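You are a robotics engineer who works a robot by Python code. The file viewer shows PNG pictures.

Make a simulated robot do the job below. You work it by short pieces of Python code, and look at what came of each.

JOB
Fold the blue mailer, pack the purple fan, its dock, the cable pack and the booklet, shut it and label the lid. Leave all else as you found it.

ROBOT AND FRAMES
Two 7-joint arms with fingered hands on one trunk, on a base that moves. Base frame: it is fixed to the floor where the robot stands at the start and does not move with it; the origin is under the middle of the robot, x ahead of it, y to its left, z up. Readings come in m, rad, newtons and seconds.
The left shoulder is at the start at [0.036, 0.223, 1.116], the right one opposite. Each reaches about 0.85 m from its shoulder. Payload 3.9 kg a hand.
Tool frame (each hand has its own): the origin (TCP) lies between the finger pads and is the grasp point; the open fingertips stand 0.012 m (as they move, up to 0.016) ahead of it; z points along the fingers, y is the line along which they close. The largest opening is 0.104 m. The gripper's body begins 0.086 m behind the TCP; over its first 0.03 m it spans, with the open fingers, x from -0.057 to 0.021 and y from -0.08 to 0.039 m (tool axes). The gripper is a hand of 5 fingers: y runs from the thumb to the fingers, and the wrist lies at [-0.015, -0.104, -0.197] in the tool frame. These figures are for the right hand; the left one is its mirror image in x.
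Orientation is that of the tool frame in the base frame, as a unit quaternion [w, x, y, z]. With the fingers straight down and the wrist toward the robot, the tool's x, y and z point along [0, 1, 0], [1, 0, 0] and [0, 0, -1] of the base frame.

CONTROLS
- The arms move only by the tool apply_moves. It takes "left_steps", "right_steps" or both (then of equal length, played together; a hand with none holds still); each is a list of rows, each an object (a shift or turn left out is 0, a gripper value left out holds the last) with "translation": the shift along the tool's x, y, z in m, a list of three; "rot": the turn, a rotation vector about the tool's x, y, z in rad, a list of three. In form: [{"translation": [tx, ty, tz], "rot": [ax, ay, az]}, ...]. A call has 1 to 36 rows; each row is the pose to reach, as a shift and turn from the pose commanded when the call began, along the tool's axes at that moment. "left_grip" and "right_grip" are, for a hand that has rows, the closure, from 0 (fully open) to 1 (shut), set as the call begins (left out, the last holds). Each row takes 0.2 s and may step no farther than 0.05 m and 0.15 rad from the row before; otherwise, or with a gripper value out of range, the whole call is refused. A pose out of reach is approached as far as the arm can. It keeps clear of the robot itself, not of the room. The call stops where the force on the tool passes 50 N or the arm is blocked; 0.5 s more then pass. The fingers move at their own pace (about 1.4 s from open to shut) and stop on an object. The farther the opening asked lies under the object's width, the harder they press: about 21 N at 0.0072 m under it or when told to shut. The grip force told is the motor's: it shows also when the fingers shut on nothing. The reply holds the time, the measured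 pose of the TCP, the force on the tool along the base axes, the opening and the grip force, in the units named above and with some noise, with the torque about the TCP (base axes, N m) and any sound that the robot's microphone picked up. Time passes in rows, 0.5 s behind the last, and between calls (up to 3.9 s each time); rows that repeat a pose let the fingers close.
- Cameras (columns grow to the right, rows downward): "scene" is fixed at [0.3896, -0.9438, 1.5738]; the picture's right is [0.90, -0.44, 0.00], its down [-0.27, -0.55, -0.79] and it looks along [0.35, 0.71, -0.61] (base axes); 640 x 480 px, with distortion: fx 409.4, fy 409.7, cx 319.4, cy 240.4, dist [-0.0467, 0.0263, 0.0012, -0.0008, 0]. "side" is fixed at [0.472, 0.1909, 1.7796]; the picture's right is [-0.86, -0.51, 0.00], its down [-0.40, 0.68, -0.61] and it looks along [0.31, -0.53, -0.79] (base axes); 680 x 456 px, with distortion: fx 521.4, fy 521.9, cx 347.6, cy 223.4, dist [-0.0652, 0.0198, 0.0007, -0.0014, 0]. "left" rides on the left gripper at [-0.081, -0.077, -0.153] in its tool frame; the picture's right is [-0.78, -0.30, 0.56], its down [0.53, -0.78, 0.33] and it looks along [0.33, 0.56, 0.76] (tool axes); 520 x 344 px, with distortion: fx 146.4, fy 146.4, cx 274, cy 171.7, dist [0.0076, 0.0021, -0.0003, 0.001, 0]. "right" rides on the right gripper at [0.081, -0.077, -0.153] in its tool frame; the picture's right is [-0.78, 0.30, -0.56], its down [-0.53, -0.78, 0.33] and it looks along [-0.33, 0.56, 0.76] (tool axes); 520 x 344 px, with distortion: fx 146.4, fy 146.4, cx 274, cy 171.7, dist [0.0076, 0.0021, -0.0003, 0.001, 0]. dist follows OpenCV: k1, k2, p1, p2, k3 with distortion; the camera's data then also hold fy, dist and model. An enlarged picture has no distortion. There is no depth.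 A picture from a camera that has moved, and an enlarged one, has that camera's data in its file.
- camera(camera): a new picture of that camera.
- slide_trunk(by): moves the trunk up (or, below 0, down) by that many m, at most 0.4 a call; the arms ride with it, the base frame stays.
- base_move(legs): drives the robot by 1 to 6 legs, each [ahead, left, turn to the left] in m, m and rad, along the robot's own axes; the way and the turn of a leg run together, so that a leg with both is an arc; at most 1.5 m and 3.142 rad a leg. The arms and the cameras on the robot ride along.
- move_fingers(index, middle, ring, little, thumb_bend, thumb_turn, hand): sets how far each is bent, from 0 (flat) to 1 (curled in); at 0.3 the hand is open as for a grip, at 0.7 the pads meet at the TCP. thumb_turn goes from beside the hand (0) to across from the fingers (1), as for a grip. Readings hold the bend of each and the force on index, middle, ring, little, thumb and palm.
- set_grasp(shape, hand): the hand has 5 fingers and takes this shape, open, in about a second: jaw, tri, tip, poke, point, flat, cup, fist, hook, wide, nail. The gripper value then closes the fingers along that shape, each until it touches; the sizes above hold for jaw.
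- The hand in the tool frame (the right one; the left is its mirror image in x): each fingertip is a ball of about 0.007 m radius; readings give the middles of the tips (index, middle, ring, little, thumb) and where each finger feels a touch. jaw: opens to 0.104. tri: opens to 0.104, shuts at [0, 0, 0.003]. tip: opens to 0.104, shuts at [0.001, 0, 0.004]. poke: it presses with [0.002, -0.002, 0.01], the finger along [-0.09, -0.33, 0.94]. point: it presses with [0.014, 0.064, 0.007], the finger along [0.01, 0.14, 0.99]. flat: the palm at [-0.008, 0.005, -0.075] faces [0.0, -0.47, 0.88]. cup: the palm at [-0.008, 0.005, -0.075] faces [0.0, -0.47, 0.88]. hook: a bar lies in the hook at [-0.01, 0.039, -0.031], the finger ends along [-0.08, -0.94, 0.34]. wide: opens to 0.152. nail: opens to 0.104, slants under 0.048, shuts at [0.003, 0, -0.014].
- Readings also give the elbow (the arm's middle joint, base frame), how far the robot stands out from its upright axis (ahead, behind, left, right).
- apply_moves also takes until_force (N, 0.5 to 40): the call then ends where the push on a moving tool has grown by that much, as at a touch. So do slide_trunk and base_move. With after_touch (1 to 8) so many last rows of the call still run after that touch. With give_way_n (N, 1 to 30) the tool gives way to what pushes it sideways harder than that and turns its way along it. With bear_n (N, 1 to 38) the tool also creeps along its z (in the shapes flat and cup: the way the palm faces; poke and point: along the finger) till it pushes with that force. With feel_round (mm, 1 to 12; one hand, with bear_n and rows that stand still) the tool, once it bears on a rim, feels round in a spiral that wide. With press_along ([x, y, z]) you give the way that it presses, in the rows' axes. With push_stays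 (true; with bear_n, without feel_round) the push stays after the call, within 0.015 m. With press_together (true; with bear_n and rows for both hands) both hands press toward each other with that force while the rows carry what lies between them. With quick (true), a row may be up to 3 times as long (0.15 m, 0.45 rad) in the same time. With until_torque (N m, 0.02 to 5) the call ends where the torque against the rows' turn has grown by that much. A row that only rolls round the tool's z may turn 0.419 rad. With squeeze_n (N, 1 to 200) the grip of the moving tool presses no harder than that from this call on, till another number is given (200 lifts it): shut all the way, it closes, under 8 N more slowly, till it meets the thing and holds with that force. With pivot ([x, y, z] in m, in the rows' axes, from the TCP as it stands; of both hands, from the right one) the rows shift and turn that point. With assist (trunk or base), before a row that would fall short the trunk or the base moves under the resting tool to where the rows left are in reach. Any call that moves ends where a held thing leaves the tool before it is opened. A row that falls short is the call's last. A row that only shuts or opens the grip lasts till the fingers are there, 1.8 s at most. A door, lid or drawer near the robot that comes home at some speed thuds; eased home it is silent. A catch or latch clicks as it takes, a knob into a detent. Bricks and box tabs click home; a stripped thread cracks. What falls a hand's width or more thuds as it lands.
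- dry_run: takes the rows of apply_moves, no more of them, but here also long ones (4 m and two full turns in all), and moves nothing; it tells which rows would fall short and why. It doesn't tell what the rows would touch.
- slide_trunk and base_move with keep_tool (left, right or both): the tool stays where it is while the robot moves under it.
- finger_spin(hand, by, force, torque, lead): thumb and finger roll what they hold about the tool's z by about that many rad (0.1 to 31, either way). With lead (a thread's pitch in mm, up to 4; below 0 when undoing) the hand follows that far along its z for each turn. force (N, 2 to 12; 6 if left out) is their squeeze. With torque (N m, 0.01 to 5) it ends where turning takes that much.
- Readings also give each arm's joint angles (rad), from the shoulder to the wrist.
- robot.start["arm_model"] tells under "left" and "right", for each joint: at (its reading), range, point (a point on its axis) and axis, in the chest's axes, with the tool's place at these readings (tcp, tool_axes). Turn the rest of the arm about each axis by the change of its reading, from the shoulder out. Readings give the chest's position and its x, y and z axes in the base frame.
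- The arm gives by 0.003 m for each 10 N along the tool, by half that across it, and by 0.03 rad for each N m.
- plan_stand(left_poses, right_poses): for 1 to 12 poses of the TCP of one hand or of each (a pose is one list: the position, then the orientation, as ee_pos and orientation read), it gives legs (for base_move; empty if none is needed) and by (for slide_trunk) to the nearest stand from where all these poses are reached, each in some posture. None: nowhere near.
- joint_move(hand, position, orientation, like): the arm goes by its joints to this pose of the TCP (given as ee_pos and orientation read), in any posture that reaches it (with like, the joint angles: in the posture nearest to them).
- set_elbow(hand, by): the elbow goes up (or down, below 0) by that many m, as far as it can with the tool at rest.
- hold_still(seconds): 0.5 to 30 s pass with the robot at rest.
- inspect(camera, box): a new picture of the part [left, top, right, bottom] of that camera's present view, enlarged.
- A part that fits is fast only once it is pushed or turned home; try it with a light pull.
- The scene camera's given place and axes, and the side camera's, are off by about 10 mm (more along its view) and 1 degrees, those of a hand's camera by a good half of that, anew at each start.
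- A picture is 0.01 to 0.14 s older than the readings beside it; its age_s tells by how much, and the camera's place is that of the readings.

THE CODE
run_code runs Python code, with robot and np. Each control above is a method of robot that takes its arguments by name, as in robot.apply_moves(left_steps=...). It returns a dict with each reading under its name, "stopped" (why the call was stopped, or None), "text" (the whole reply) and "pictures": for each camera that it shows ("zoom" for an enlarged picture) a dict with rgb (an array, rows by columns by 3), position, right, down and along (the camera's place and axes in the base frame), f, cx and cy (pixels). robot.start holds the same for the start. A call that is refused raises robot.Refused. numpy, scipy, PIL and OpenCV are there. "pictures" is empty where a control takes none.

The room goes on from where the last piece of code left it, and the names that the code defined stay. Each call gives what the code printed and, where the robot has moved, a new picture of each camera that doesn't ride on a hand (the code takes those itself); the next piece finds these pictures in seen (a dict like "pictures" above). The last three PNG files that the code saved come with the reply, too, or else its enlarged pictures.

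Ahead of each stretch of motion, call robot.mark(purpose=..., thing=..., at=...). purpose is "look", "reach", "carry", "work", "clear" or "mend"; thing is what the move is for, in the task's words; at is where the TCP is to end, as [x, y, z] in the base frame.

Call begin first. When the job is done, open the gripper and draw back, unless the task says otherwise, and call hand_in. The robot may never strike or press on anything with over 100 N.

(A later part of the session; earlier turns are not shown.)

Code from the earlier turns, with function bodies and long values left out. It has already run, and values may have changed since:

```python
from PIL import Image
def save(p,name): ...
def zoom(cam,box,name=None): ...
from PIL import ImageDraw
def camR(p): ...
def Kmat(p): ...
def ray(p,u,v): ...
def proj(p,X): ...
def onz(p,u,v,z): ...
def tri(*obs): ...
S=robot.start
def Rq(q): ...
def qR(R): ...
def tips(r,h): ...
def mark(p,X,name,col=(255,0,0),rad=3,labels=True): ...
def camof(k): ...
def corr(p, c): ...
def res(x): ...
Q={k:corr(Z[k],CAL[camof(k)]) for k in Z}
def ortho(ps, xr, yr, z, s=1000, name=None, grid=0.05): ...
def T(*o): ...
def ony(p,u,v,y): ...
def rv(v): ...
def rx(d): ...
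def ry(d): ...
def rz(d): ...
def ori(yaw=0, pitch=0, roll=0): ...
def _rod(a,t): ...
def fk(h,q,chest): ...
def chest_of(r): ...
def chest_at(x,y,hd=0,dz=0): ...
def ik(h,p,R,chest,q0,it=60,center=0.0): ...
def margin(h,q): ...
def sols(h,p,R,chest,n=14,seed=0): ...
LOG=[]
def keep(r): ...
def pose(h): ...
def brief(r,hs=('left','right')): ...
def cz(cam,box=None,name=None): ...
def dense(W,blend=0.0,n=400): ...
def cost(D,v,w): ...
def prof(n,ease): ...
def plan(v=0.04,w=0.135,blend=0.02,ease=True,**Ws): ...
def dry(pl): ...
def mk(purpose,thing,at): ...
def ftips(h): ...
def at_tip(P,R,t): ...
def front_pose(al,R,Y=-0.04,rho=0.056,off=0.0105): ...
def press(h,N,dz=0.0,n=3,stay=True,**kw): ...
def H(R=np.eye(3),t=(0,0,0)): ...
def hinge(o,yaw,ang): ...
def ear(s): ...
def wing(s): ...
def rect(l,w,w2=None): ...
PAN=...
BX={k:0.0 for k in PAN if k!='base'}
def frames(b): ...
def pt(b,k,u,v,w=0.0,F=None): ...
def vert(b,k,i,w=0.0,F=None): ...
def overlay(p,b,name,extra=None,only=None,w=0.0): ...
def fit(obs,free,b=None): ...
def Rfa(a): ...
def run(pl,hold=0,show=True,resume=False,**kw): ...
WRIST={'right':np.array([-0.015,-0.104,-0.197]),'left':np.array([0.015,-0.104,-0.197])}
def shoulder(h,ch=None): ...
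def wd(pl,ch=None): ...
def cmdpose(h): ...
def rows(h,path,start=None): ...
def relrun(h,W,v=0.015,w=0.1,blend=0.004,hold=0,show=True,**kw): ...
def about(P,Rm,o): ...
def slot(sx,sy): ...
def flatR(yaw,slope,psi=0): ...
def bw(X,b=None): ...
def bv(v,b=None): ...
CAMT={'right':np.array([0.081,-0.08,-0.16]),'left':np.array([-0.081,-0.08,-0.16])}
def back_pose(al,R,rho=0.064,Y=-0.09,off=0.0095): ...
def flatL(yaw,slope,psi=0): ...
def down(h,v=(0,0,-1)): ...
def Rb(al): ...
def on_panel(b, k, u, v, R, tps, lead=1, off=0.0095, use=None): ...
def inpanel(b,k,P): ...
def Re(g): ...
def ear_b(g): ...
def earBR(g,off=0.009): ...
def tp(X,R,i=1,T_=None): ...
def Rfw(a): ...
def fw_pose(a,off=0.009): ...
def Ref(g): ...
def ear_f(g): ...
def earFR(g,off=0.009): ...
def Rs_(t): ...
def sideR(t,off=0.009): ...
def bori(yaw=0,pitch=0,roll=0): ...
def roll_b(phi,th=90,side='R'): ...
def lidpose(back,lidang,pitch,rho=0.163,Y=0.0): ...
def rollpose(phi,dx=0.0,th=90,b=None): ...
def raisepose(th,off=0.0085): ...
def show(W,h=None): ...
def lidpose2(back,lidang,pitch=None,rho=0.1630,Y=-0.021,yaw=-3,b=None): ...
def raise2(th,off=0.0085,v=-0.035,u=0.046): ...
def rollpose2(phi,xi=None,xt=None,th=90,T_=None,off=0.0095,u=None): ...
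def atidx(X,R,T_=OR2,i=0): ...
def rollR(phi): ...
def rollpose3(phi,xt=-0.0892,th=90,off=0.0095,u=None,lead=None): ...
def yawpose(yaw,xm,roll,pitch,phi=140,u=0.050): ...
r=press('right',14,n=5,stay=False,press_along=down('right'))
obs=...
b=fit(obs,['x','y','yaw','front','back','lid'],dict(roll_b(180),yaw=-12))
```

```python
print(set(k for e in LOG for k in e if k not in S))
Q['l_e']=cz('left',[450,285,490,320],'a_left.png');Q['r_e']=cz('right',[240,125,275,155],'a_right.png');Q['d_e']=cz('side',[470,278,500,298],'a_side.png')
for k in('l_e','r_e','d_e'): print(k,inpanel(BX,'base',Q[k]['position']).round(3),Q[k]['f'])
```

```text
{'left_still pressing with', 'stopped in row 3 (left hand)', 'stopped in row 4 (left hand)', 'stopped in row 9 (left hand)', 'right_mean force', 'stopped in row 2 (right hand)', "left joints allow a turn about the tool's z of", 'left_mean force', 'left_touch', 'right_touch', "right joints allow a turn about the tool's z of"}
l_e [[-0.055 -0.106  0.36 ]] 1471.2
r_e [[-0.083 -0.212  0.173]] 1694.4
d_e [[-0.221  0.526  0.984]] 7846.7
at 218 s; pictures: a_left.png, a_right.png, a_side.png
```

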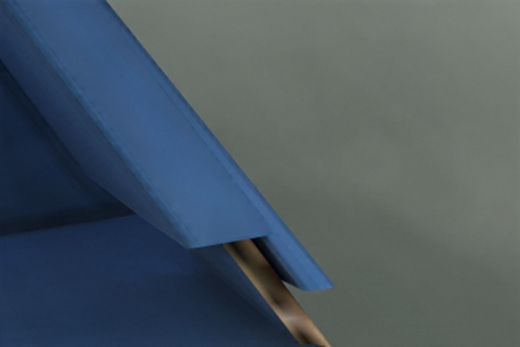

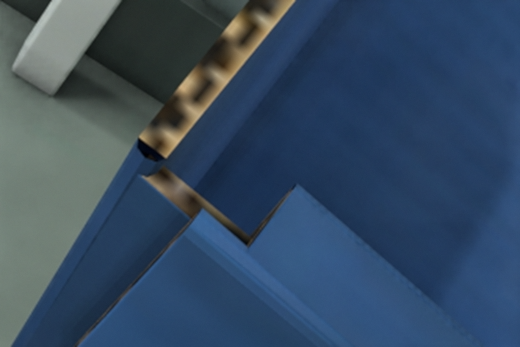

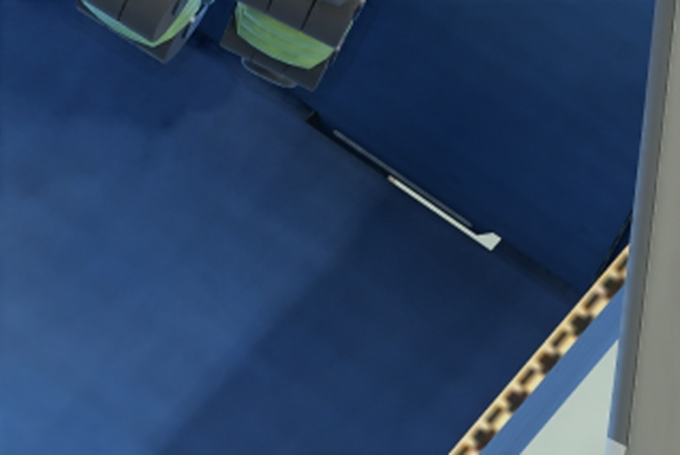

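```python
def Tb(*o):
    X=T(*o);X=X[0] if isinstance(X,tuple) else X
    return inpanel(BX,'base',X)[0].round(4)
print('strip inner',Tb(('l_e',191,249),('r_e',298,185)))
print('strip outer',Tb(('l_e',268,236),('r_e',249,243)))
print('owall corner',Tb(('l_e',332,288),('r_e',193,221)))
print('owall corner inner',Tb(('l_e',303,290),('r_e',201,209)))
Q['l_f']=cz('left',[460,295,510,335],'a_left.png')
```

```text
strip inner [-0.0732 -0.1235  0.0815]
strip outer [-0.0733 -0.13    0.0805]
owall corner [-0.0774 -0.1317  0.0803]
owall corner inner [-0.0774 -0.1295  0.0794]
at 218 s; pictures: a_left.png
```

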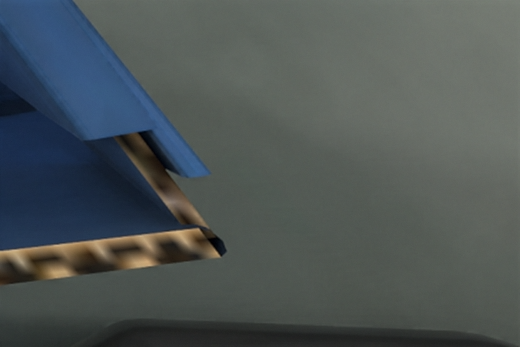

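```python
pR,RR=pose('right')
g=0.45
def jawtips(g,h='right'):
    O=np.array([[0.006,0.059,0.003],[-0.011,0.059,0.004],[-0.028,0.06,0],[-0.043,0.057,-0.019],[0,-0.06,0.002]]);C=np.array([[0.006,0.007,0.004],[-0.011,0.007,0.004],[-0.027,0.008,0],[-0.042,0.01,-0.012],[0,-0.008,0.003]])
    t_=O+(C-O)*g+np.array([0,0,0.003])*4*g*(1-g)
    return t_*[-1,1,1] if h=='left' else t_
Rp=bori(90,12,0);Tg=jawtips(g)
Ptop=(bw([0.004,-0.1232,0.0955])-Rp@Tg[1],Rp)
W=[(pR+[0,0,0.004],RR),(pR+bv([0,-0.004,0.05]),bori(92,4,0)),(Ptop[0]+bv([0,0.008,0.006]),Rp),Ptop]
pl=plan(right=W,v=0.02,w=0.08,blend=0.004);pl['right']=[(pR,RR)]+pl['right']
for P,R in pl['right']: print(inpanel(BX,'base',P+Tg@R.T)[[0,1,2,4]].round(3).tolist())
dry(pl)
mk('work','blue mailer',Ptop[0])
r=run(pl,right_grip=g,resume=True)
print(inpanel(BX,'base',tips(r,'right')).round(4))
Q['l_c']=cz('left',[380,200,520,344],'a_left.png');Q['d_e']=cz('side',[440,230,520,300],'a_side.png');Q['r_e']=cz('right',[200,110,320,220],'a_right.png')
```

```text
[[-0.02, -0.095, 0.021], [-0.003, -0.093, 0.021], [0.013, -0.09, 0.025], [-0.007, -0.166, 0.022]]
[[-0.02, -0.095, 0.029], [-0.003, -0.093, 0.028], [0.014, -0.091, 0.032], [-0.007, -0.166, 0.029]]
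[[-0.019, -0.096, 0.043], [-0.002, -0.095, 0.043], [0.014, -0.092, 0.047], [-0.007, -0.167, 0.042]]
[[-0.018, -0.097, 0.06], [-0.001, -0.096, 0.06], [0.015, -0.094, 0.064], [-0.008, -0.169, 0.058]]
[[-0.017, -0.1, 0.077], [0.0, -0.1, 0.077], [0.017, -0.099, 0.081], [-0.009, -0.172, 0.072]]
[[-0.015, -0.108, 0.091], [0.002, -0.108, 0.09], [0.019, -0.107, 0.094], [-0.008, -0.18, 0.081]]
[[-0.013, -0.117, 0.1], [0.004, -0.117, 0.099], [0.02, -0.117, 0.103], [-0.007, -0.188, 0.086]]
[[-0.013, -0.123, 0.096], [0.004, -0.123, 0.096], [0.021, -0.123, 0.1], [-0.007, -0.194, 0.082]]
8 rows: every row is in reach
right fingertips at the last pose, as now bent (base frame): [[0.526, -0.511, 0.896], [0.544, -0.516, 0.896], [0.559, -0.522, 0.9], [0.574, -0.529, 0.911], [0.528, -0.531, 0.893]]
t 220.7 stopped: None
  left pos [0.6181, -0.3986, 1.0378] F [0.1, 0.0, 6.6] T [0.01, 0.04, -0.11] w 0.0 g 20.8 ff [11.5, 9.4, 1.8, 0.1, 22.1, 0.0] q [1.02, 0.36, -1.09, 1.86, 0.39, -1.46, 0.94]
  right pos [0.5325, -0.5258, 0.8971] F [0.1, -0.7, 0.3] T [-0.02, 0.03, 0.03] w 0.0567 g 0.0 ff [0.1, 0.1, 0.0, 0.1, 0.0, 0.0] q [0.6, 0.76, -0.83, 1.73, 1.5, -0.96, -0.78]
   left_still pressing with 6.5
   left_touch [[-0.0054, -0.0028, 0.0039], [0.0109, -0.0029, 0.0029], [0.0273, -0.0017, -0.0007], None, [0.0003, -0.006, 0.0025]]
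   right joints allow a turn about the tool's z of [2.269, -2.793]
  err right [ 0.2 -1.2  0.4] mm [-0.1  0.7  0.4] deg
[[-0.0121 -0.1246  0.0985]
 [ 0.0038 -0.1246  0.0997]
 [ 0.0213 -0.1242  0.1012]
 [ 0.0367 -0.1258  0.1152]
 [-0.0065 -0.1957  0.0852]]
at 221 s; pictures: scene, side, a_left.png, a_side.png, a_right.png
```

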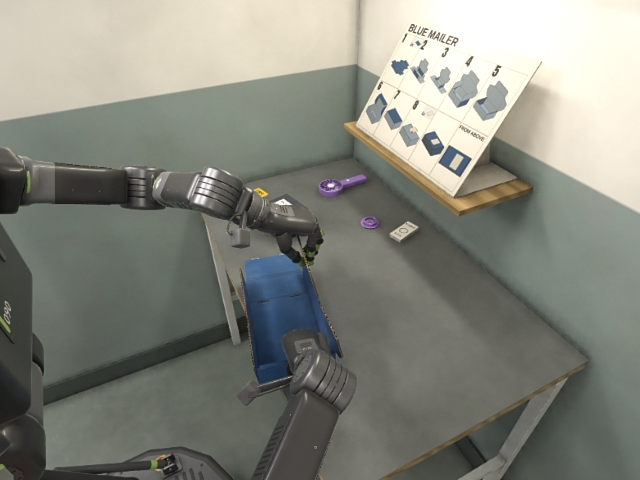

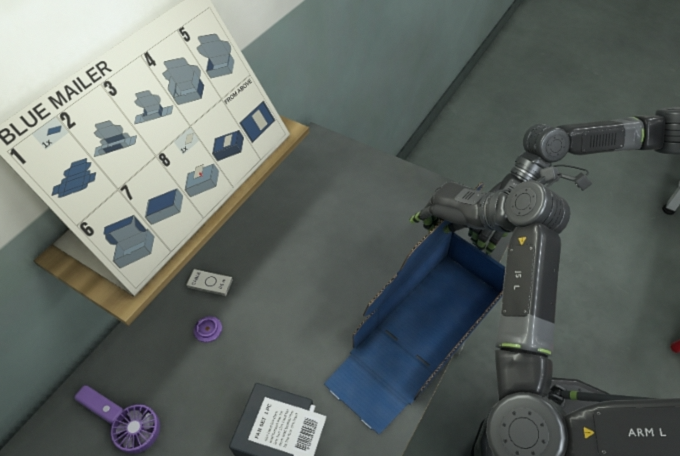

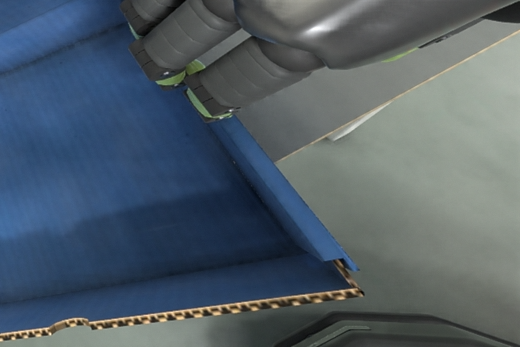

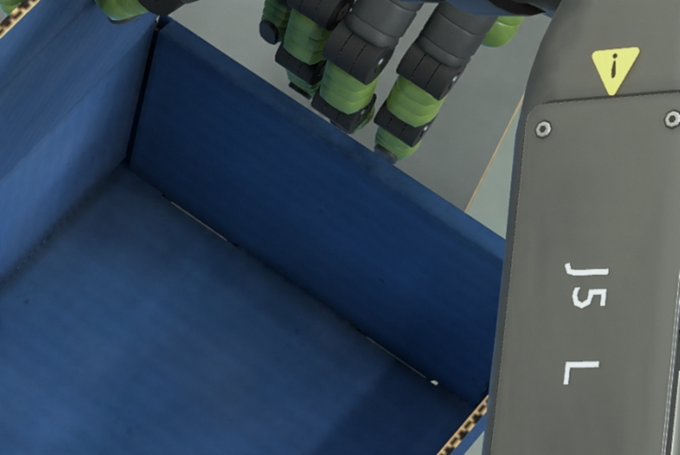

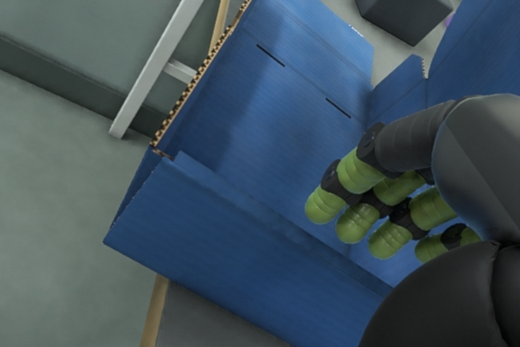

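```python
print('strip inner',Tb(('l_c',322,262),('r_e',180,150)),'outer wall corner',Tb(('l_c',359,270),('r_e',163,160)))
print('inner edge mid',inpanel(BX,'base',onz(Q['l_c'],215,140,BX['z']+0.0815)).round(4), 'outer edge',inpanel(BX,'base',onz(Q['l_c'],240,120,BX['z']+0.080)).round(4))
overlay(Q['l_c'],BX,'a_left.png',extra=tips(r,'right'));overlay(Q['r_e'],BX,'a_right.png',extra=tips(r,'right'))
```

```text
strip inner [-0.0726 -0.1216  0.0786] outer wall corner [-0.0764 -0.131   0.0781]
inner edge mid [[-0.0237 -0.1155  0.0815]] outer edge [[-0.0184 -0.131   0.08  ]]
at 221 s; pictures: a_left.png, a_right.png
```

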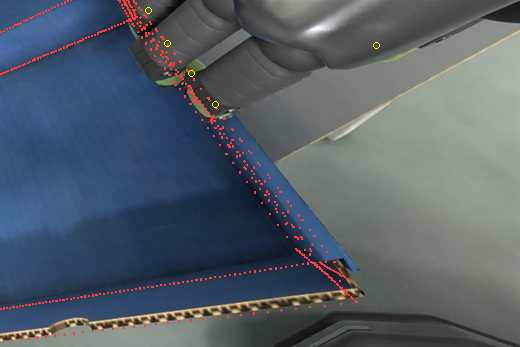

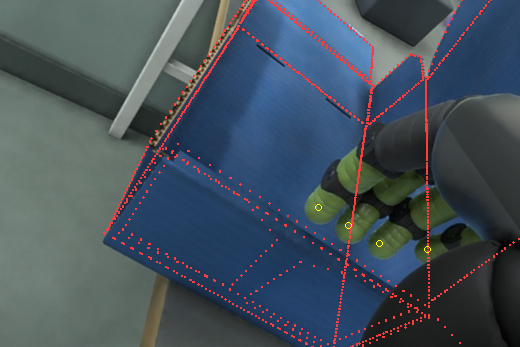

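```python
pR,RR=pose('right')
r=relrun('right',[(pR+bv([0,0.002,-0.006]),RR)],v=0.006,hold=5,bear_n=24,press_along=down('right'))
print([l for l in r['text'].split('\n') if any(k in l.lower() for k in('sound','click','heard','micro'))])
print(inpanel(BX,'base',tips(r,'right')).round(4))
Q['l_c']=cz('left',[380,200,520,344],'a_left.png');Q['d_e']=cz('side',[440,230,520,300],'a_side.png');Q['r_e']=cz('right',[200,110,320,220],'a_right.png')
```

```text
t 222.3 stopped: None
  left pos [0.6183, -0.3991, 1.0383] F [0.1, 2.3, 5.0] T [0.02, 0.0, -0.1] w 0.0 g 21.1 ff [11.9, 9.2, 1.9, 0.0, 21.9, 0.0] q [1.02, 0.36, -1.09, 1.86, 0.38, -1.46, 0.94]
  right pos [0.5331, -0.5228, 0.8817] F [-0.7, -3.1, 23.4] T [0.72, -0.35, 0.02] w 0.0574 g 0.1 ff [3.2, 19.2, 0.0, 0.0, 0.0, 0.0] q [0.56, 0.74, -0.83, 1.69, 1.52, -0.92, -0.86]
   left_mean force [0.37, 1.6, 4.73]
   left_still pressing with 6.5
   left_touch [[-0.0057, -0.0024, 0.0036], [0.0112, -0.0033, 0.0029], [0.0267, -0.0023, -0.0019], None, [-0.0006, -0.0057, 0.0034]]
   right_mean force [-1.29, -2.04, 17.09]
   right_touch [[0.0057, 0.0345, 0.0097], [-0.0107, 0.0346, 0.0089], None, None, None]
   right joints allow a turn about the tool's z of [2.618, -2.618]
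   heard click, click
['heard: click, click']
[[-0.0123 -0.1217  0.0843]
 [ 0.0047 -0.1221  0.085 ]
 [ 0.0211 -0.1213  0.0875]
 [ 0.0362 -0.1234  0.1017]
 [-0.0063 -0.1922  0.0686]]
at 222 s; pictures: scene, side, a_left.png, a_side.png, a_right.png
```

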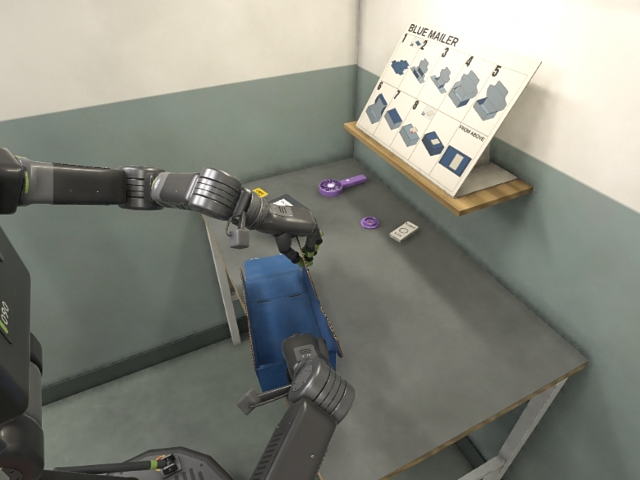

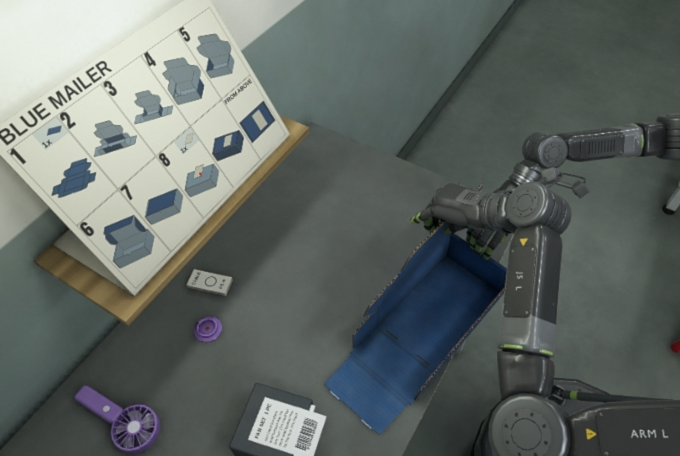

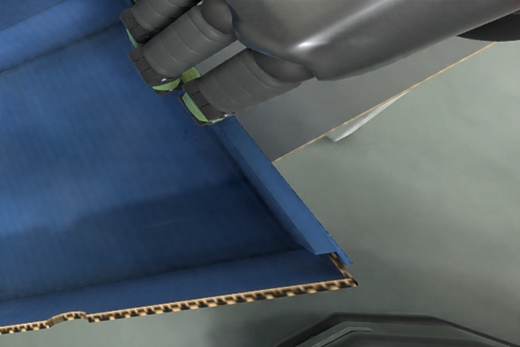

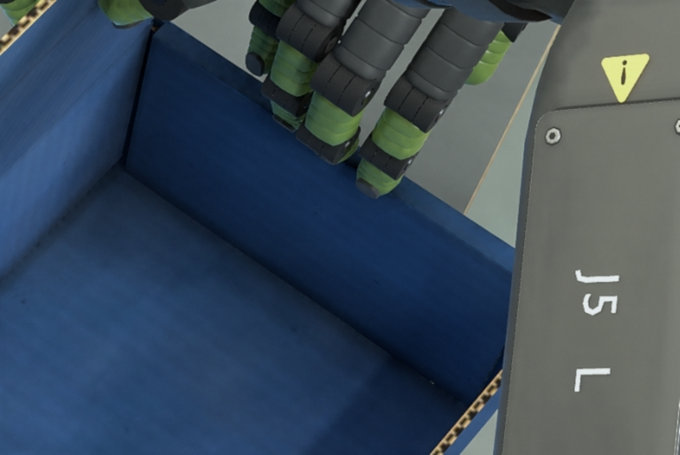

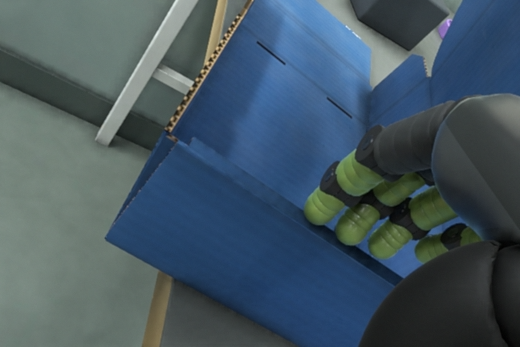

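```python
BX['x']+= -0.0008;BX['y']+= -0.0037
BX.update(front=87,back=88,lid=13)
pL,RL=pose('left');pR,RR=pose('right')
xl=inpanel(BX,'base',pL)[0];print(xl)
BN=dict(BX,x=0.537,y=-0.372,yaw=4.0)
def bwb(b,X): return (frames(b)['base']@np.r_[X,1.])[:3]
Lend=(bwb(BN,[0.062,xl[1],xl[2]+0.002]),rz(12)@rv(bv([0,1,0])*np.radians(4))@RL)
Lmid=((pL+Lend[0])/2+[0,0,0.004],rz(6)@rv(bv([0,1,0])*np.radians(2))@RL)
Rh=rz(BN['yaw'])@ori(85,0,0)
Rup=(bwb(BN,[-0.003,-0.105,0.112]),rz(BN['yaw'])@ori(85,4,0))
pl=plan(left=[(pL+[0,0,0.004],RL),Lmid,Lend],right=[(pR+[0,0,0.016],RR),Rup],v=0.009,w=0.06,blend=0.003)
pl={'left':[cmdpose('left')]*1+pl['left'],'right':pl['right']+[pl['right'][-1]]}
dry(pl);print(Lend[0],Rup[0])
for (P,R),(P2,R2) in zip(pl['left'],pl['right']): print((P+R@CAMT['left']).round(3),(P2+R2@WRIST['right']).round(3),np.linalg.norm(P+R@CAMT['left']-P2-R2@WRIST['right']).round(3))
```

```text
[ 0.0499 -0.0146  0.2365]
10 rows: every row is in reach
left fingertips at the last pose, as now bent (base frame): [[0.602, -0.387, 1.034], [0.603, -0.371, 1.036], [0.603, -0.355, 1.041], [0.639, -0.338, 1.057], [0.59, -0.382, 1.034]]
right fingertips at the last pose, as now bent (base frame): [[0.535, -0.444, 0.906], [0.552, -0.445, 0.908], [0.569, -0.444, 0.91], [0.584, -0.444, 0.922], [0.539, -0.516, 0.903]]
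[ 0.5999 -0.3822  1.0403] [ 0.5413 -0.477   0.9138]
[ 0.491 -0.462  1.172] [ 0.516 -0.67   1.052] 0.242
[ 0.491 -0.461  1.177] [ 0.516 -0.67   1.06 ] 0.241
[ 0.492 -0.462  1.18 ] [ 0.52  -0.664  1.068] 0.232
[ 0.492 -0.463  1.181] [ 0.527 -0.651  1.075] 0.219
[ 0.493 -0.465  1.183] [ 0.533 -0.639  1.082] 0.205
[ 0.494 -0.466  1.184] [ 0.54  -0.626  1.089] 0.191
[ 0.495 -0.467  1.184] [ 0.546 -0.612  1.095] 0.178
[ 0.496 -0.468  1.184] [ 0.552 -0.601  1.1  ] 0.167
[ 0.497 -0.468  1.184] [ 0.554 -0.595  1.103] 0.16
[ 0.498 -0.469  1.184] [ 0.554 -0.595  1.103] 0.16
at 222 s; pictures: scene, side
```

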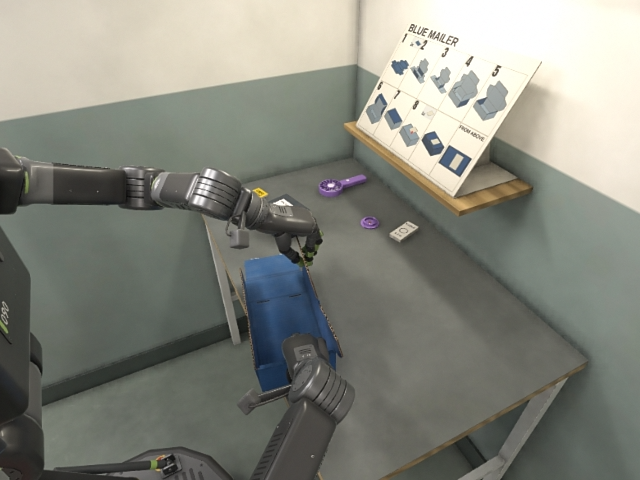

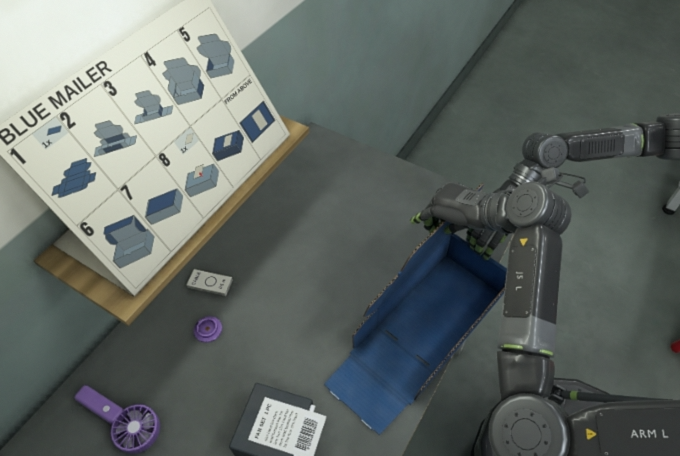

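```python
mk('carry','blue mailer',Lend[0])
r=run(pl,right_grip=0.88,resume=True)
Q['s_c']=cz('scene',[170,215,380,410],'a_scene.png');Q['d_c']=cz('side',[330,200,590,456],'a_side.png')
```

```text
t 224.9 stopped: None
  left pos [0.6022, -0.3822, 1.0398] F [0.7, -1.0, 1.0] T [0.0, -0.03, -0.05] w 0.0 g 21.8 ff [13.3, 8.3, 0.0, 0.1, 20.2, 0.0] q [1.02, 0.32, -1.07, 1.89, 0.35, -1.7, 1.08]
  right pos [0.5402, -0.4807, 0.9072] F [-0.2, -0.1, 0.6] T [0.03, 0.01, 0.0] w 0.0098 g 0.0 ff [0.0, 0.1, 0.1, 0.1, 0.0, 0.0] q [0.79, 0.58, -0.95, 1.62, 1.43, -1.17, -0.78]
   left_touch [[-0.0063, -0.0025, 0.0043], [0.0058, -0.0028, 0.0028], None, None, [-0.0031, -0.0061, 0.0019]]
   left joints allow a turn about the tool's z of [3.84, -0.524]
   right joints allow a turn about the tool's z of [2.269, -1.92]
  err left [ 2.3  0.  -0.5] mm [ 0.   0.3 -0.2] deg
  err right [-1.1 -3.7 -6.6] mm [-0.3  0.4 -0. ] deg
at 225 s; pictures: scene, side, a_scene.png, a_side.png
```

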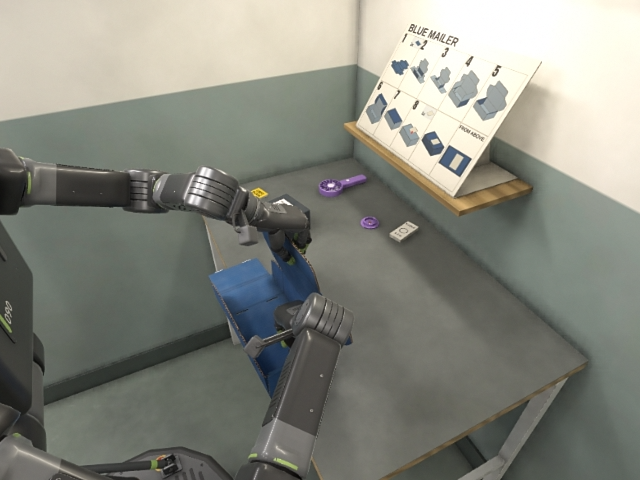

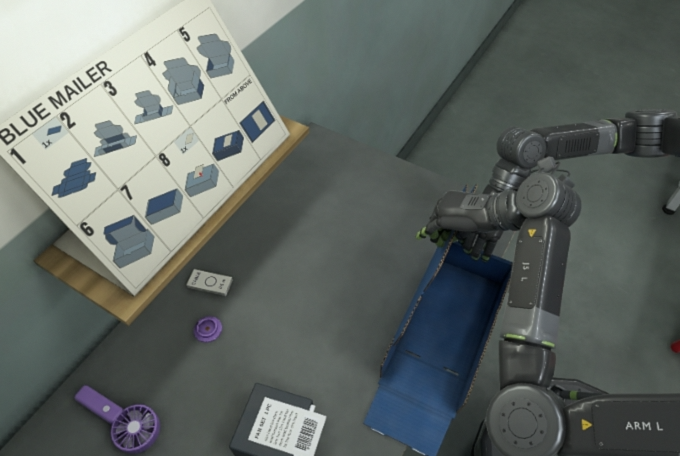

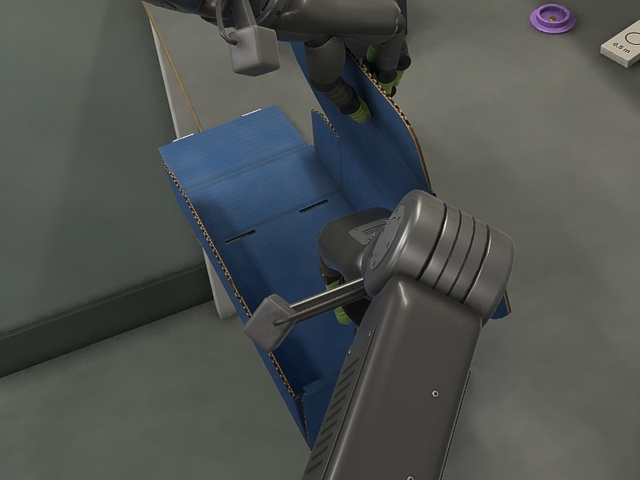

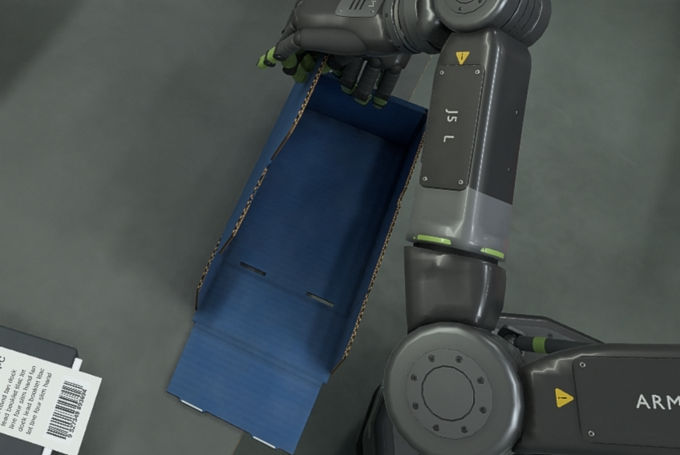

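```python
obs=[('d_c','iL',2,167,391),('d_c','iL',1,293,454),('s_c','iL',1,159,148),('s_c','iL',2,277,104),
('d_c','base',slot(1,1),254,269),('d_c','base',slot(-1,1),321,300),
('s_c','base',slot(1,1),313.5,206),('s_c','base',slot(-1,1),241,236.5),('s_c','base',3,309,447),('s_c','front',1,300,398),
('d_c','eBL',3,198,285),('d_c','eBL',2,196,309),('s_c','eBL',3,314,111),('d_c','lid',1,270,163),('s_c','wR',4,509,313),('s_c','eFL',3,165,165)]
b=fit(obs,['x','y','yaw','front','back','lid'],dict(BN,z=0.8018))
b2=fit(obs,['x','y','z','tx','ty','yaw','front','back','lid'],b)
print(inpanel(b,'base',pose('left')[0]),inpanel(b,'lid',tips(r,'left')).round(4))
overlay(Q['s_c'],b,'a_scene.png',extra=np.r_[tips(r,'right'),tips(r,'left')]);overlay(Q['d_c'],b,'a_side.png',extra=np.r_[tips(r,'right'),tips(r,'left')])
Q['l_c']=cz('left',[200,100,520,344]);overlay(Q['l_c'],b,'a_left.png')
```

```text
{'x': 0.5501, 'y': -0.3711, 'yaw': 4.0, 'front': 87.6, 'back': 87.3, 'lid': 15.5} res mm [-0.9 -0.2 -0.6  1.  -0.4  1.   0.2  1.9 -1.3  0.2 -1.3 -0.6  0.9  1.7 -0.1  1.6  0.6  3.7 -3.2 -0.3 -1.2  6.   0.8  1.2 -0.1  0.3 -0.2  1.8  2.6  1.2  4.1
  0.4]
{'x': 0.55, 'y': -0.3713, 'z': 0.8041, 'tx': 0.0, 'ty': -0.2, 'yaw': 4.0, 'front': 87.8, 'back': 87.2, 'lid': 15.5} res mm [-0.4 -1.2  0.2  0.3 -1.  -0.4 -0.3  0.  -0.7 -1.  -0.6 -1.6  0.6  0.2 -0.5  0.3  0.5  2.9 -3.4 -1.  -0.6  4.7  1.3 -0.  -0.6 -1.5  0.9  0.3  2.6 -0.   3.4
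 -0.8]
[[ 0.0512 -0.0147  0.238 ]] [[ 0.1583 -0.0204 -0.0077]
 [ 0.1602 -0.0076 -0.0079]
 [ 0.1641  0.0125 -0.011 ]
 [ 0.172   0.0252 -0.0509]
 [ 0.1605 -0.0158  0.0053]]
at 225 s; pictures: a_scene.png, a_side.png, a_left.png
```

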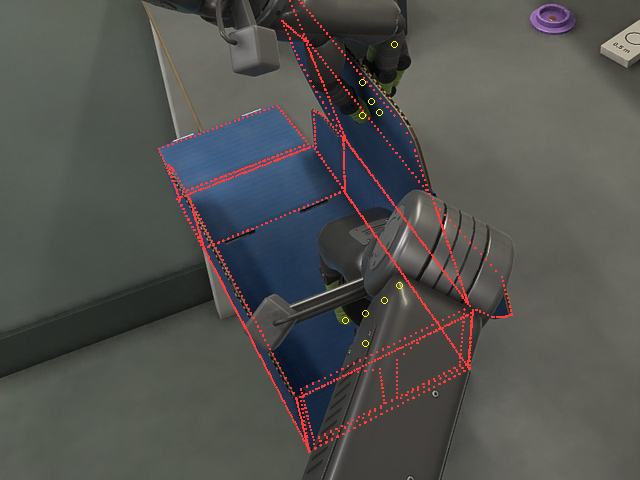

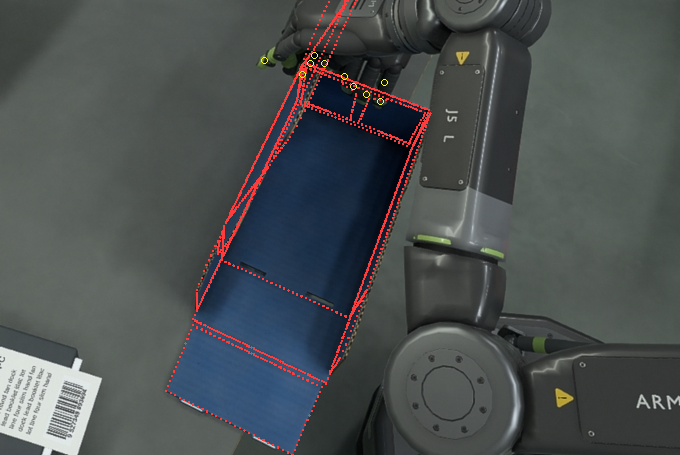

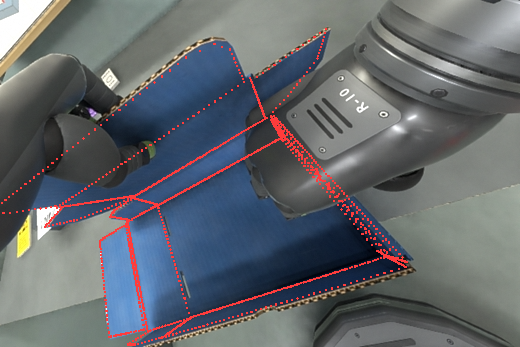

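```python
BX.update(b);BX.update(sR=90,iR=90,oR=90)
pL,RL=pose('left');pR,RR=pose('right')
xl=inpanel(BX,'base',pL)[0]
Rh=bori(85,0,0)
WR_=[(bw([-0.012,-0.062,0.095]),Rh),(bw([-0.004,-0.040,0.05]),Rh),(bw([0.0,-0.038,0.017]),Rh)]
WL_=[(bw([0.078,xl[1],xl[2]+0.002]),rv(bv([0,1,0])*np.radians(6))@RL)]
pl=plan(left=WL_,right=WR_,v=0.022,blend=0.012);dry(pl)
mk('reach','blue mailer',WR_[-1][0])
r=run(pl,resume=True)
r=press('right',16,dz=0.003,n=3)
print(inpanel(BX,'base',tips(r,'right')).round(4))
Q['s_c']=cz('scene',[170,215,380,410]);Q['d_c']=cz('side',[330,200,590,456])
b=dict(BX,lid=6)
overlay(Q['s_c'],b,'a_scene.png',extra=np.r_[tips(r,'right'),tips(r,'left')]);overlay(Q['d_c'],b,'a_side.png',extra=np.r_[tips(r,'right'),tips(r,'left')])
```

```text
8 rows: every row is in reach
left fingertips at the last pose, as now bent (base frame): [[0.629, -0.386, 1.036], [0.628, -0.373, 1.037], [0.63, -0.353, 1.041], [0.668, -0.336, 1.054], [0.617, -0.382, 1.036]]
right fingertips at the last pose, as now bent (base frame): [[0.547, -0.395, 0.816], [0.564, -0.395, 0.816], [0.581, -0.395, 0.82], [0.595, -0.393, 0.832], [0.552, -0.422, 0.817]]
t 227.2 stopped: None
  left pos [0.6263, -0.3797, 1.0399] F [-0.4, 0.2, 2.8] T [-0.03, 0.01, 0.0] w 0.0 g 20.6 ff [13.0, 7.6, 0.1, 0.0, 21.1, 0.0] q [1.06, 0.27, -1.01, 1.72, 0.46, -1.68, 1.0]
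  right pos [0.5515, -0.407, 0.8205] F [0.9, -0.7, 1.6] T [-0.05, -0.01, -0.01] w 0.0118 g 0.0 ff [0.0, 0.0, 0.1, 0.0, 0.1, 0.1] q [0.78, 0.32, -1.06, 1.32, 1.26, -1.06, -0.82]
   left_touch [[-0.006, -0.0026, 0.0044], [0.0093, -0.0036, 0.0021], None, None, [-0.0006, -0.0056, 0.0033]]
   left joints allow a turn about the tool's z of [2.618, -2.094]
   right joints allow a turn about the tool's z of [2.269, -1.222]
  err left [-2.7  0.6 -1.9] mm [-0.2 -0.2 -0. ] deg
  err right [-1.3  2.   1.7] mm [-0.2  0.1 -0. ] deg
t 228.1 stopped: None
  right pos [0.5523, -0.4061, 0.8156] F [-1.8, -3.4, 19.0] T [-0.25, 0.13, 0.01] w 0.013 g 0.2 ff [4.3, 0.1, 0.0, 0.0, 14.6, 0.0] q [0.78, 0.31, -1.06, 1.28, 1.27, -1.05, -0.84]
   left_mean force [0.31, 1.18, 1.51]
   left_touch [[-0.0065, -0.0021, 0.0048], [0.01, -0.0042, 0.0037], [0.0263, -0.006, -0.001], None, [-0.0006, -0.0061, 0.0027]]
   right_mean force [-1.22, -2.13, 15.62]
   right_still pressing with 16
   right_touch [[0.0104, 0.0135, 0.012], None, None, None, [0.0043, -0.018, 0.0118]]
   right joints allow a turn about the tool's z of [2.094, -1.222]
[[-0.0059 -0.0229  0.01  ]
 [ 0.012  -0.0237  0.0095]
 [ 0.0297 -0.0236  0.0144]
 [ 0.0431 -0.0233  0.0257]
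 [-0.0013 -0.0508  0.012 ]]
at 228 s; pictures: scene, side, a_scene.png, a_side.png
```

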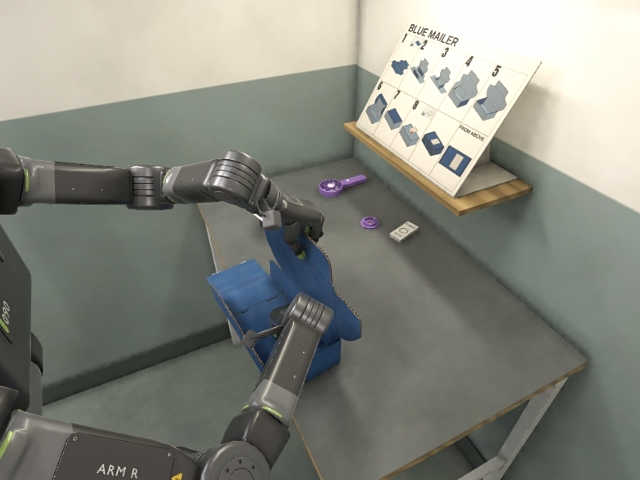

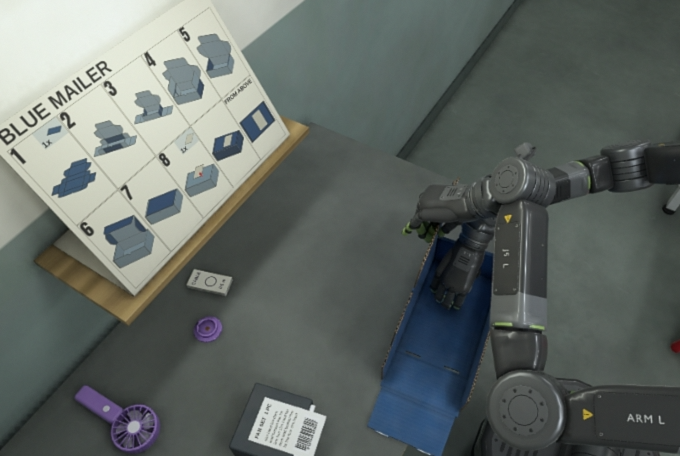

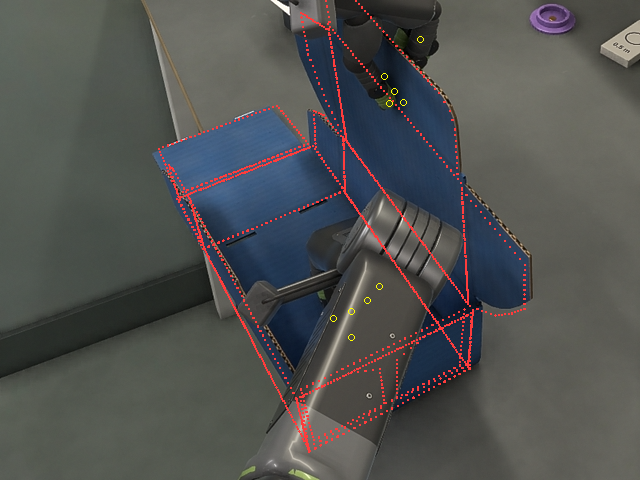

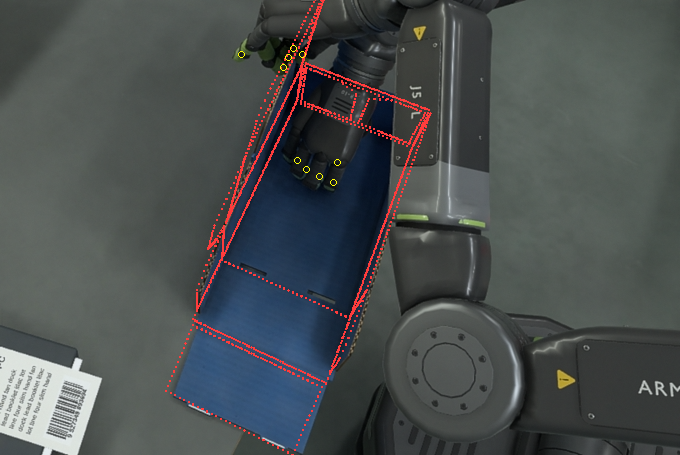

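```python
BX.update(yaw=6.0,x=0.5508,y=-0.3718,lid=6)
pL,RL=pose('left');xl=inpanel(BX,'base',pL)[0];print(xl,(rz(-BX['yaw'])@RL[:,2]).round(2))
def arcL(tot,back,rho=0.1605,dp=0):
    return (bw([0.0775+0.078*np.cos(np.radians(back))+rho*np.cos(np.radians(tot))+0.003,xl[1],0.078*np.sin(np.radians(back))+rho*np.sin(np.radians(tot))]),rv(bv([0,1,0])*np.radians(dp))@RL)
W=[arcL(84,86,dp=5),arcL(74,85,dp=11),arcL(65,84,dp=16),arcL(57,84,dp=21)]
pl=plan(left=W,v=0.02,w=0.08,blend=0.005);dry(pl)
mk('work','blue mailer',W[-1][0])
r=run(pl)
Q['s_c']=cz('scene',[170,185,410,410],'a_scene.png');Q['d_c']=cz('side',[330,200,590,456],'a_side.png')
```

```text
[ 0.0734 -0.0165  0.2379] [ 0.05  0.01 -1.  ]
7 rows: every row is in reach
left fingertips at the last pose, as now bent (base frame): [[0.73, -0.374, 1.009], [0.729, -0.359, 1.01], [0.729, -0.342, 1.014], [0.772, -0.325, 1.011], [0.719, -0.37, 1.014]]
t 230.0 stopped: None
  left pos [0.7274, -0.3687, 1.0147] F [-1.8, 2.0, 3.4] T [-0.04, 0.2, -0.02] w 0.0 g 21.6 ff [14.1, 5.2, 2.1, 0.1, 23.7, 0.0] q [1.32, -0.03, -0.92, 0.68, 0.75, -1.47, 0.53]
  right pos [0.5537, -0.4059, 0.8131] F [1.7, -1.8, 11.7] T [0.0, 0.06, 0.04] w 0.0111 g 3.5 ff [5.1, 1.7, 0.0, 0.0, 6.7, 0.0] q [0.77, 0.31, -1.06, 1.29, 1.26, -1.05, -0.84]
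   left_touch [[-0.0058, -0.0036, 0.0026], [0.0099, -0.0036, 0.0021], [0.0265, -0.004, -0.0021], None, [-0.0014, -0.0062, 0.0029]]
   right_still pressing with 16
   right_touch [[0.0102, 0.0071, 0.0098], [-0.0073, 0.0072, 0.0091], None, None, [0.0045, -0.0082, 0.0104]]
   left joints allow a turn about the tool's z of [0.698, -0.524]
  err left [-0.2  1.1  0.7] mm [-0.2  0.6 -0. ] deg
at 230 s; pictures: scene, side, a_scene.png, a_side.png
```

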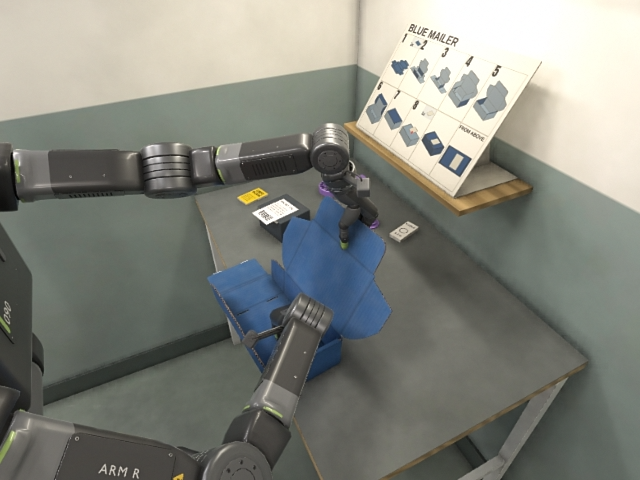

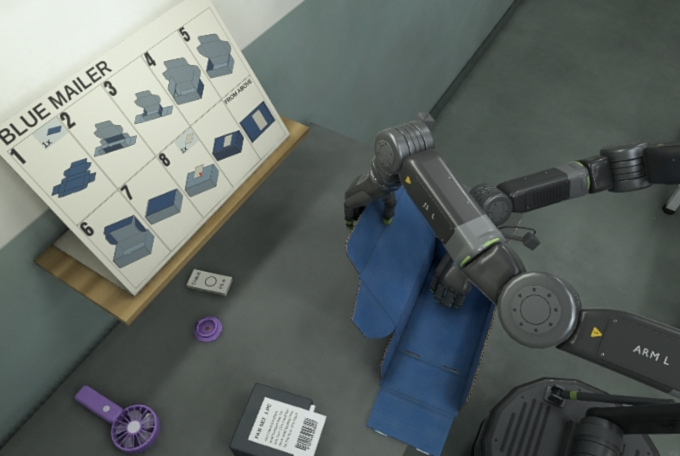

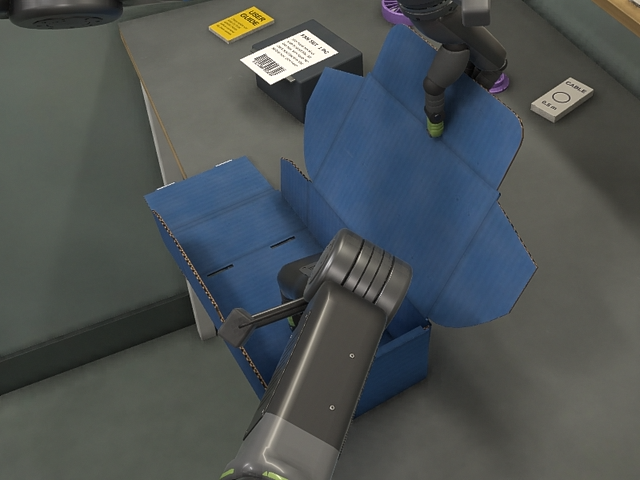

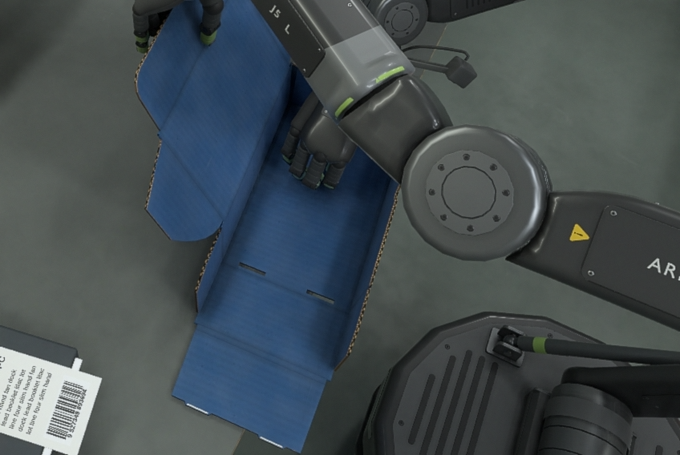

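```python
obs=[('d_c','iL',2,171,394),('d_c','iL',1,301,452),('s_c','iL',1,145,196),('s_c','iL',2,246,157),
('d_c','base',slot(1,1),253,268.5),('d_c','base',slot(-1,1),321,297),
('s_c','base',slot(1,1),282.5,242),('s_c','base',slot(-1,1),220,270.5),('s_c','base',2,426,375),('s_c','back',2,430,324),
('d_c','eBL',3,197,287),('d_c','eBL',2,197,311),('s_c','eBL',3,282,159),('d_c','lid',1,160,137),('s_c','wR',4,510,313),('s_c','wR',5,537,267),('s_c','lid',2,499,198),('d_c','wL',5,147,208),('s_c','eFL',3,154,212)]
b=fit(obs,['x','y','yaw','front','back','lid','wR'],dict(BX,lid=-25))
BX.update(b)
print(inpanel(b,'base',pose('left')[0]),inpanel(b,'lid',tips(r,'left')).round(4))
g=0.5;Tg=jawtips(g,'left');print(Tg)
Re_=bori(0,6,-30)
print((rz(-BX['yaw'])@Re_).round(2), (Tg@(rz(-BX['yaw'])@Re_).T-(Tg@(rz(-BX['yaw'])@Re_).T)[0]).round(3))
```

```text
{'x': 0.5564, 'y': -0.372, 'yaw': 6.5, 'front': 84.4, 'back': 85.2, 'lid': -26.0, 'wR': -9.0} res mm [ 0.   0.8 -1.3  1.5 -0.6  1.2  0.  -0.7 -1.2  0.6 -1.2 -0.5  1.4  1.7  1.5  1.5 -0.1  2.3  1.7  1.1 -0.8  5.6  0.9  1.4 -0.2  0.7  0.2 -3.1 -0.1  1.4  0.9
  1.7 -0.3 -2.4  0.2  0.6 -0.1 -0.2]
[[ 0.1703 -0.0159  0.2129]] [[ 0.1569 -0.022  -0.0069]
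 [ 0.1578 -0.0066 -0.007 ]
 [ 0.1617  0.0103 -0.007 ]
 [ 0.1819  0.0221 -0.0467]
 [ 0.1544 -0.0159  0.0049]]
[[-0.006   0.033   0.0065]
 [ 0.011   0.033   0.007 ]
 [ 0.0275  0.034   0.003 ]
 [ 0.0425  0.0335 -0.0125]
 [-0.     -0.034   0.0055]]
[[ 0.    0.99  0.1 ]
 [ 0.87  0.05 -0.5 ]
 [-0.5   0.09 -0.86]] [[ 0.     0.     0.   ]
 [ 0.     0.014 -0.009]
 [ 0.001  0.031 -0.014]
 [-0.001  0.051 -0.008]
 [-0.067  0.002 -0.008]]
at 230 s; pictures: none, as the robot has not moved
```

```python
def handS(g,h='right',tps=None):
    t_=jawtips(g) if tps is None else (np.array(tps)*([-1,1,1] if h=='left' else 1));Sx=[];L=[]
    def seg(a,c,ra,rc,n,l):
        for s in np.linspace(0,1,n): Sx.append(np.r_[np.array(a)*(1-s)+np.array(c)*s,ra*(1-s)+rc*s]);L.append(l)
    for i,(x,dz) in enumerate(((0.011,0),(-0.009,0.002),(-0.029,-0.002),(-0.047,-0.010))):
        M=np.array([x,0.022+dz,-0.078+dz]);tp_=t_[i];gg=np.clip((0.059-tp_[1])/0.052,-0.8,1.2)
        d=tp_-M;nrm=np.array([0,d[2],-d[1]]);nrm/=np.linalg.norm(nrm);bow=0.012+0.008*gg
        P1=M+0.48*d+nrm*bow;P2=M+0.78*d+nrm*bow*0.7
        seg(M,P1,0.011,0.0095,5,'f%d'%i);seg(P1,P2,0.0095,0.0085,3,'f%d'%i);seg(P2,tp_,0.0085,0.007,3,'f%d'%i)
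        seg(M,[x*0.7-0.005,-0.04,-0.128],0.014,0.02,6,'palm')
    tb=np.array([0.002,-0.035,-0.102]);gg=np.clip((t_[4][1]+0.06)/0.052,-0.5,1.1)
    M=np.array([0.002,-0.052+0.017*gg,-0.062]);P1=np.array([0.001,-0.057+0.036*gg,-0.028+0.002*gg])
    seg(tb,M,0.02,0.015,4,'thumb');seg(M,P1,0.013,0.011,4,'thumb');seg(P1,t_[4],0.010,0.008,4,'thumb')
    seg([-0.015,-0.05,-0.14],[-0.015,-0.104,-0.197],0.036,0.045,4,'wrist')
    Sx.append(np.array([0.083,-0.08,-0.16,0.02]));L.append('cam')
    Sx=np.array(Sx)
    if h=='left': Sx[:,0]*=-1
    return Sx,np.array(L)
def polydist(Pl,poly):
    poly=np.array(poly);A=poly;B=np.roll(poly,-1,0);E=B-A;q=Pl[:,None,:2]-A[None]
    t_=np.clip((q*E).sum(2)/(E*E).sum(1),0,1);d=np.linalg.norm(q-t_[...,None]*E,axis=2).min(1)
    cr=E[None,:,0]*q[...,1]-E[None,:,1]*q[...,0];ins=(cr>=0).all(1)|(cr<=0).all(1)
    return np.hypot(np.where(ins,0,d),Pl[:,2])-0.0015
OBST={'disp':([0.726,0.024,0.835],14,[0.054,0.058,0.038]),'label':([0.696,0.016,0.876],14,[0.057,0.038,0.001]),'table':([0.825,-0.2,0.785],0,[0.316,0.53,0.0145]),'shelf':([1.045,-0.198,1.077],0,[0.105,0.248,0.012]),'board':([1.06,-0.198,1.21],0,[0.09,0.24,0.13]),'wallx':([1.25,0,1],0,[0.1,2,1]),'wally':([0.5,0.45,1],0,[2,0.1,1])}
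def clear(P,R,SL,b=None,panels=None,obst=True,thr=0.012):
    Sx,L=SL;C=P+Sx[:,:3]@R.T;out=[]
    if b is not None:
        F=frames(b)
        for k in panels or PAN:
            Pl=(C-F[k][:3,3])@F[k][:3,:3];d=polydist(Pl,PAN[k][3])-Sx[:,3];i=d.argmin()
            if d[i]<thr: out.append((k,str(L[i]),int(round(d[i]*1000))))
    if obst:
        for k,(c,yaw,hs) in OBST.items():
            q=np.abs((C-c)@rz(yaw))-hs;d=np.linalg.norm(np.maximum(q,0),axis=1)+np.minimum(q.max(1),0)-Sx[:,3];i=d.argmin()
            if d[i]<thr: out.append((k,str(L[i]),int(round(d[i]*1000))))
    return out
def drawhand(p,P,R,SL,name):
    im=Image.fromarray(p['rgb'].astype(np.uint8));d=ImageDraw.Draw(im);C=P+SL[0][:,:3]@R.T
    for (u,v),c,rr in zip(proj(p,C),C,SL[0][:,3]):
        q=rr*p['f']/((c-p['position'])@p['along']);d.ellipse([u-q,v-q,u+q,v+q],outline=(255,255,0))
    im.save(name)
p=cz('side',[320,120,460,240]);drawhand(p,*pose('left'),handS(1,'left',r['left_fingertips']),'a_side.png')
p=cz('scene',[290,120,410,260]);drawhand(p,*pose('left'),handS(1,'left',r['left_fingertips']),'a_scene.png')
p=cz('left');drawhand(p,*pose('right'),handS(1,'right',r['right_fingertips']),'a_left.png')
```

```text
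at 230 s; pictures: a_side.png, a_scene.png, a_left.png
```

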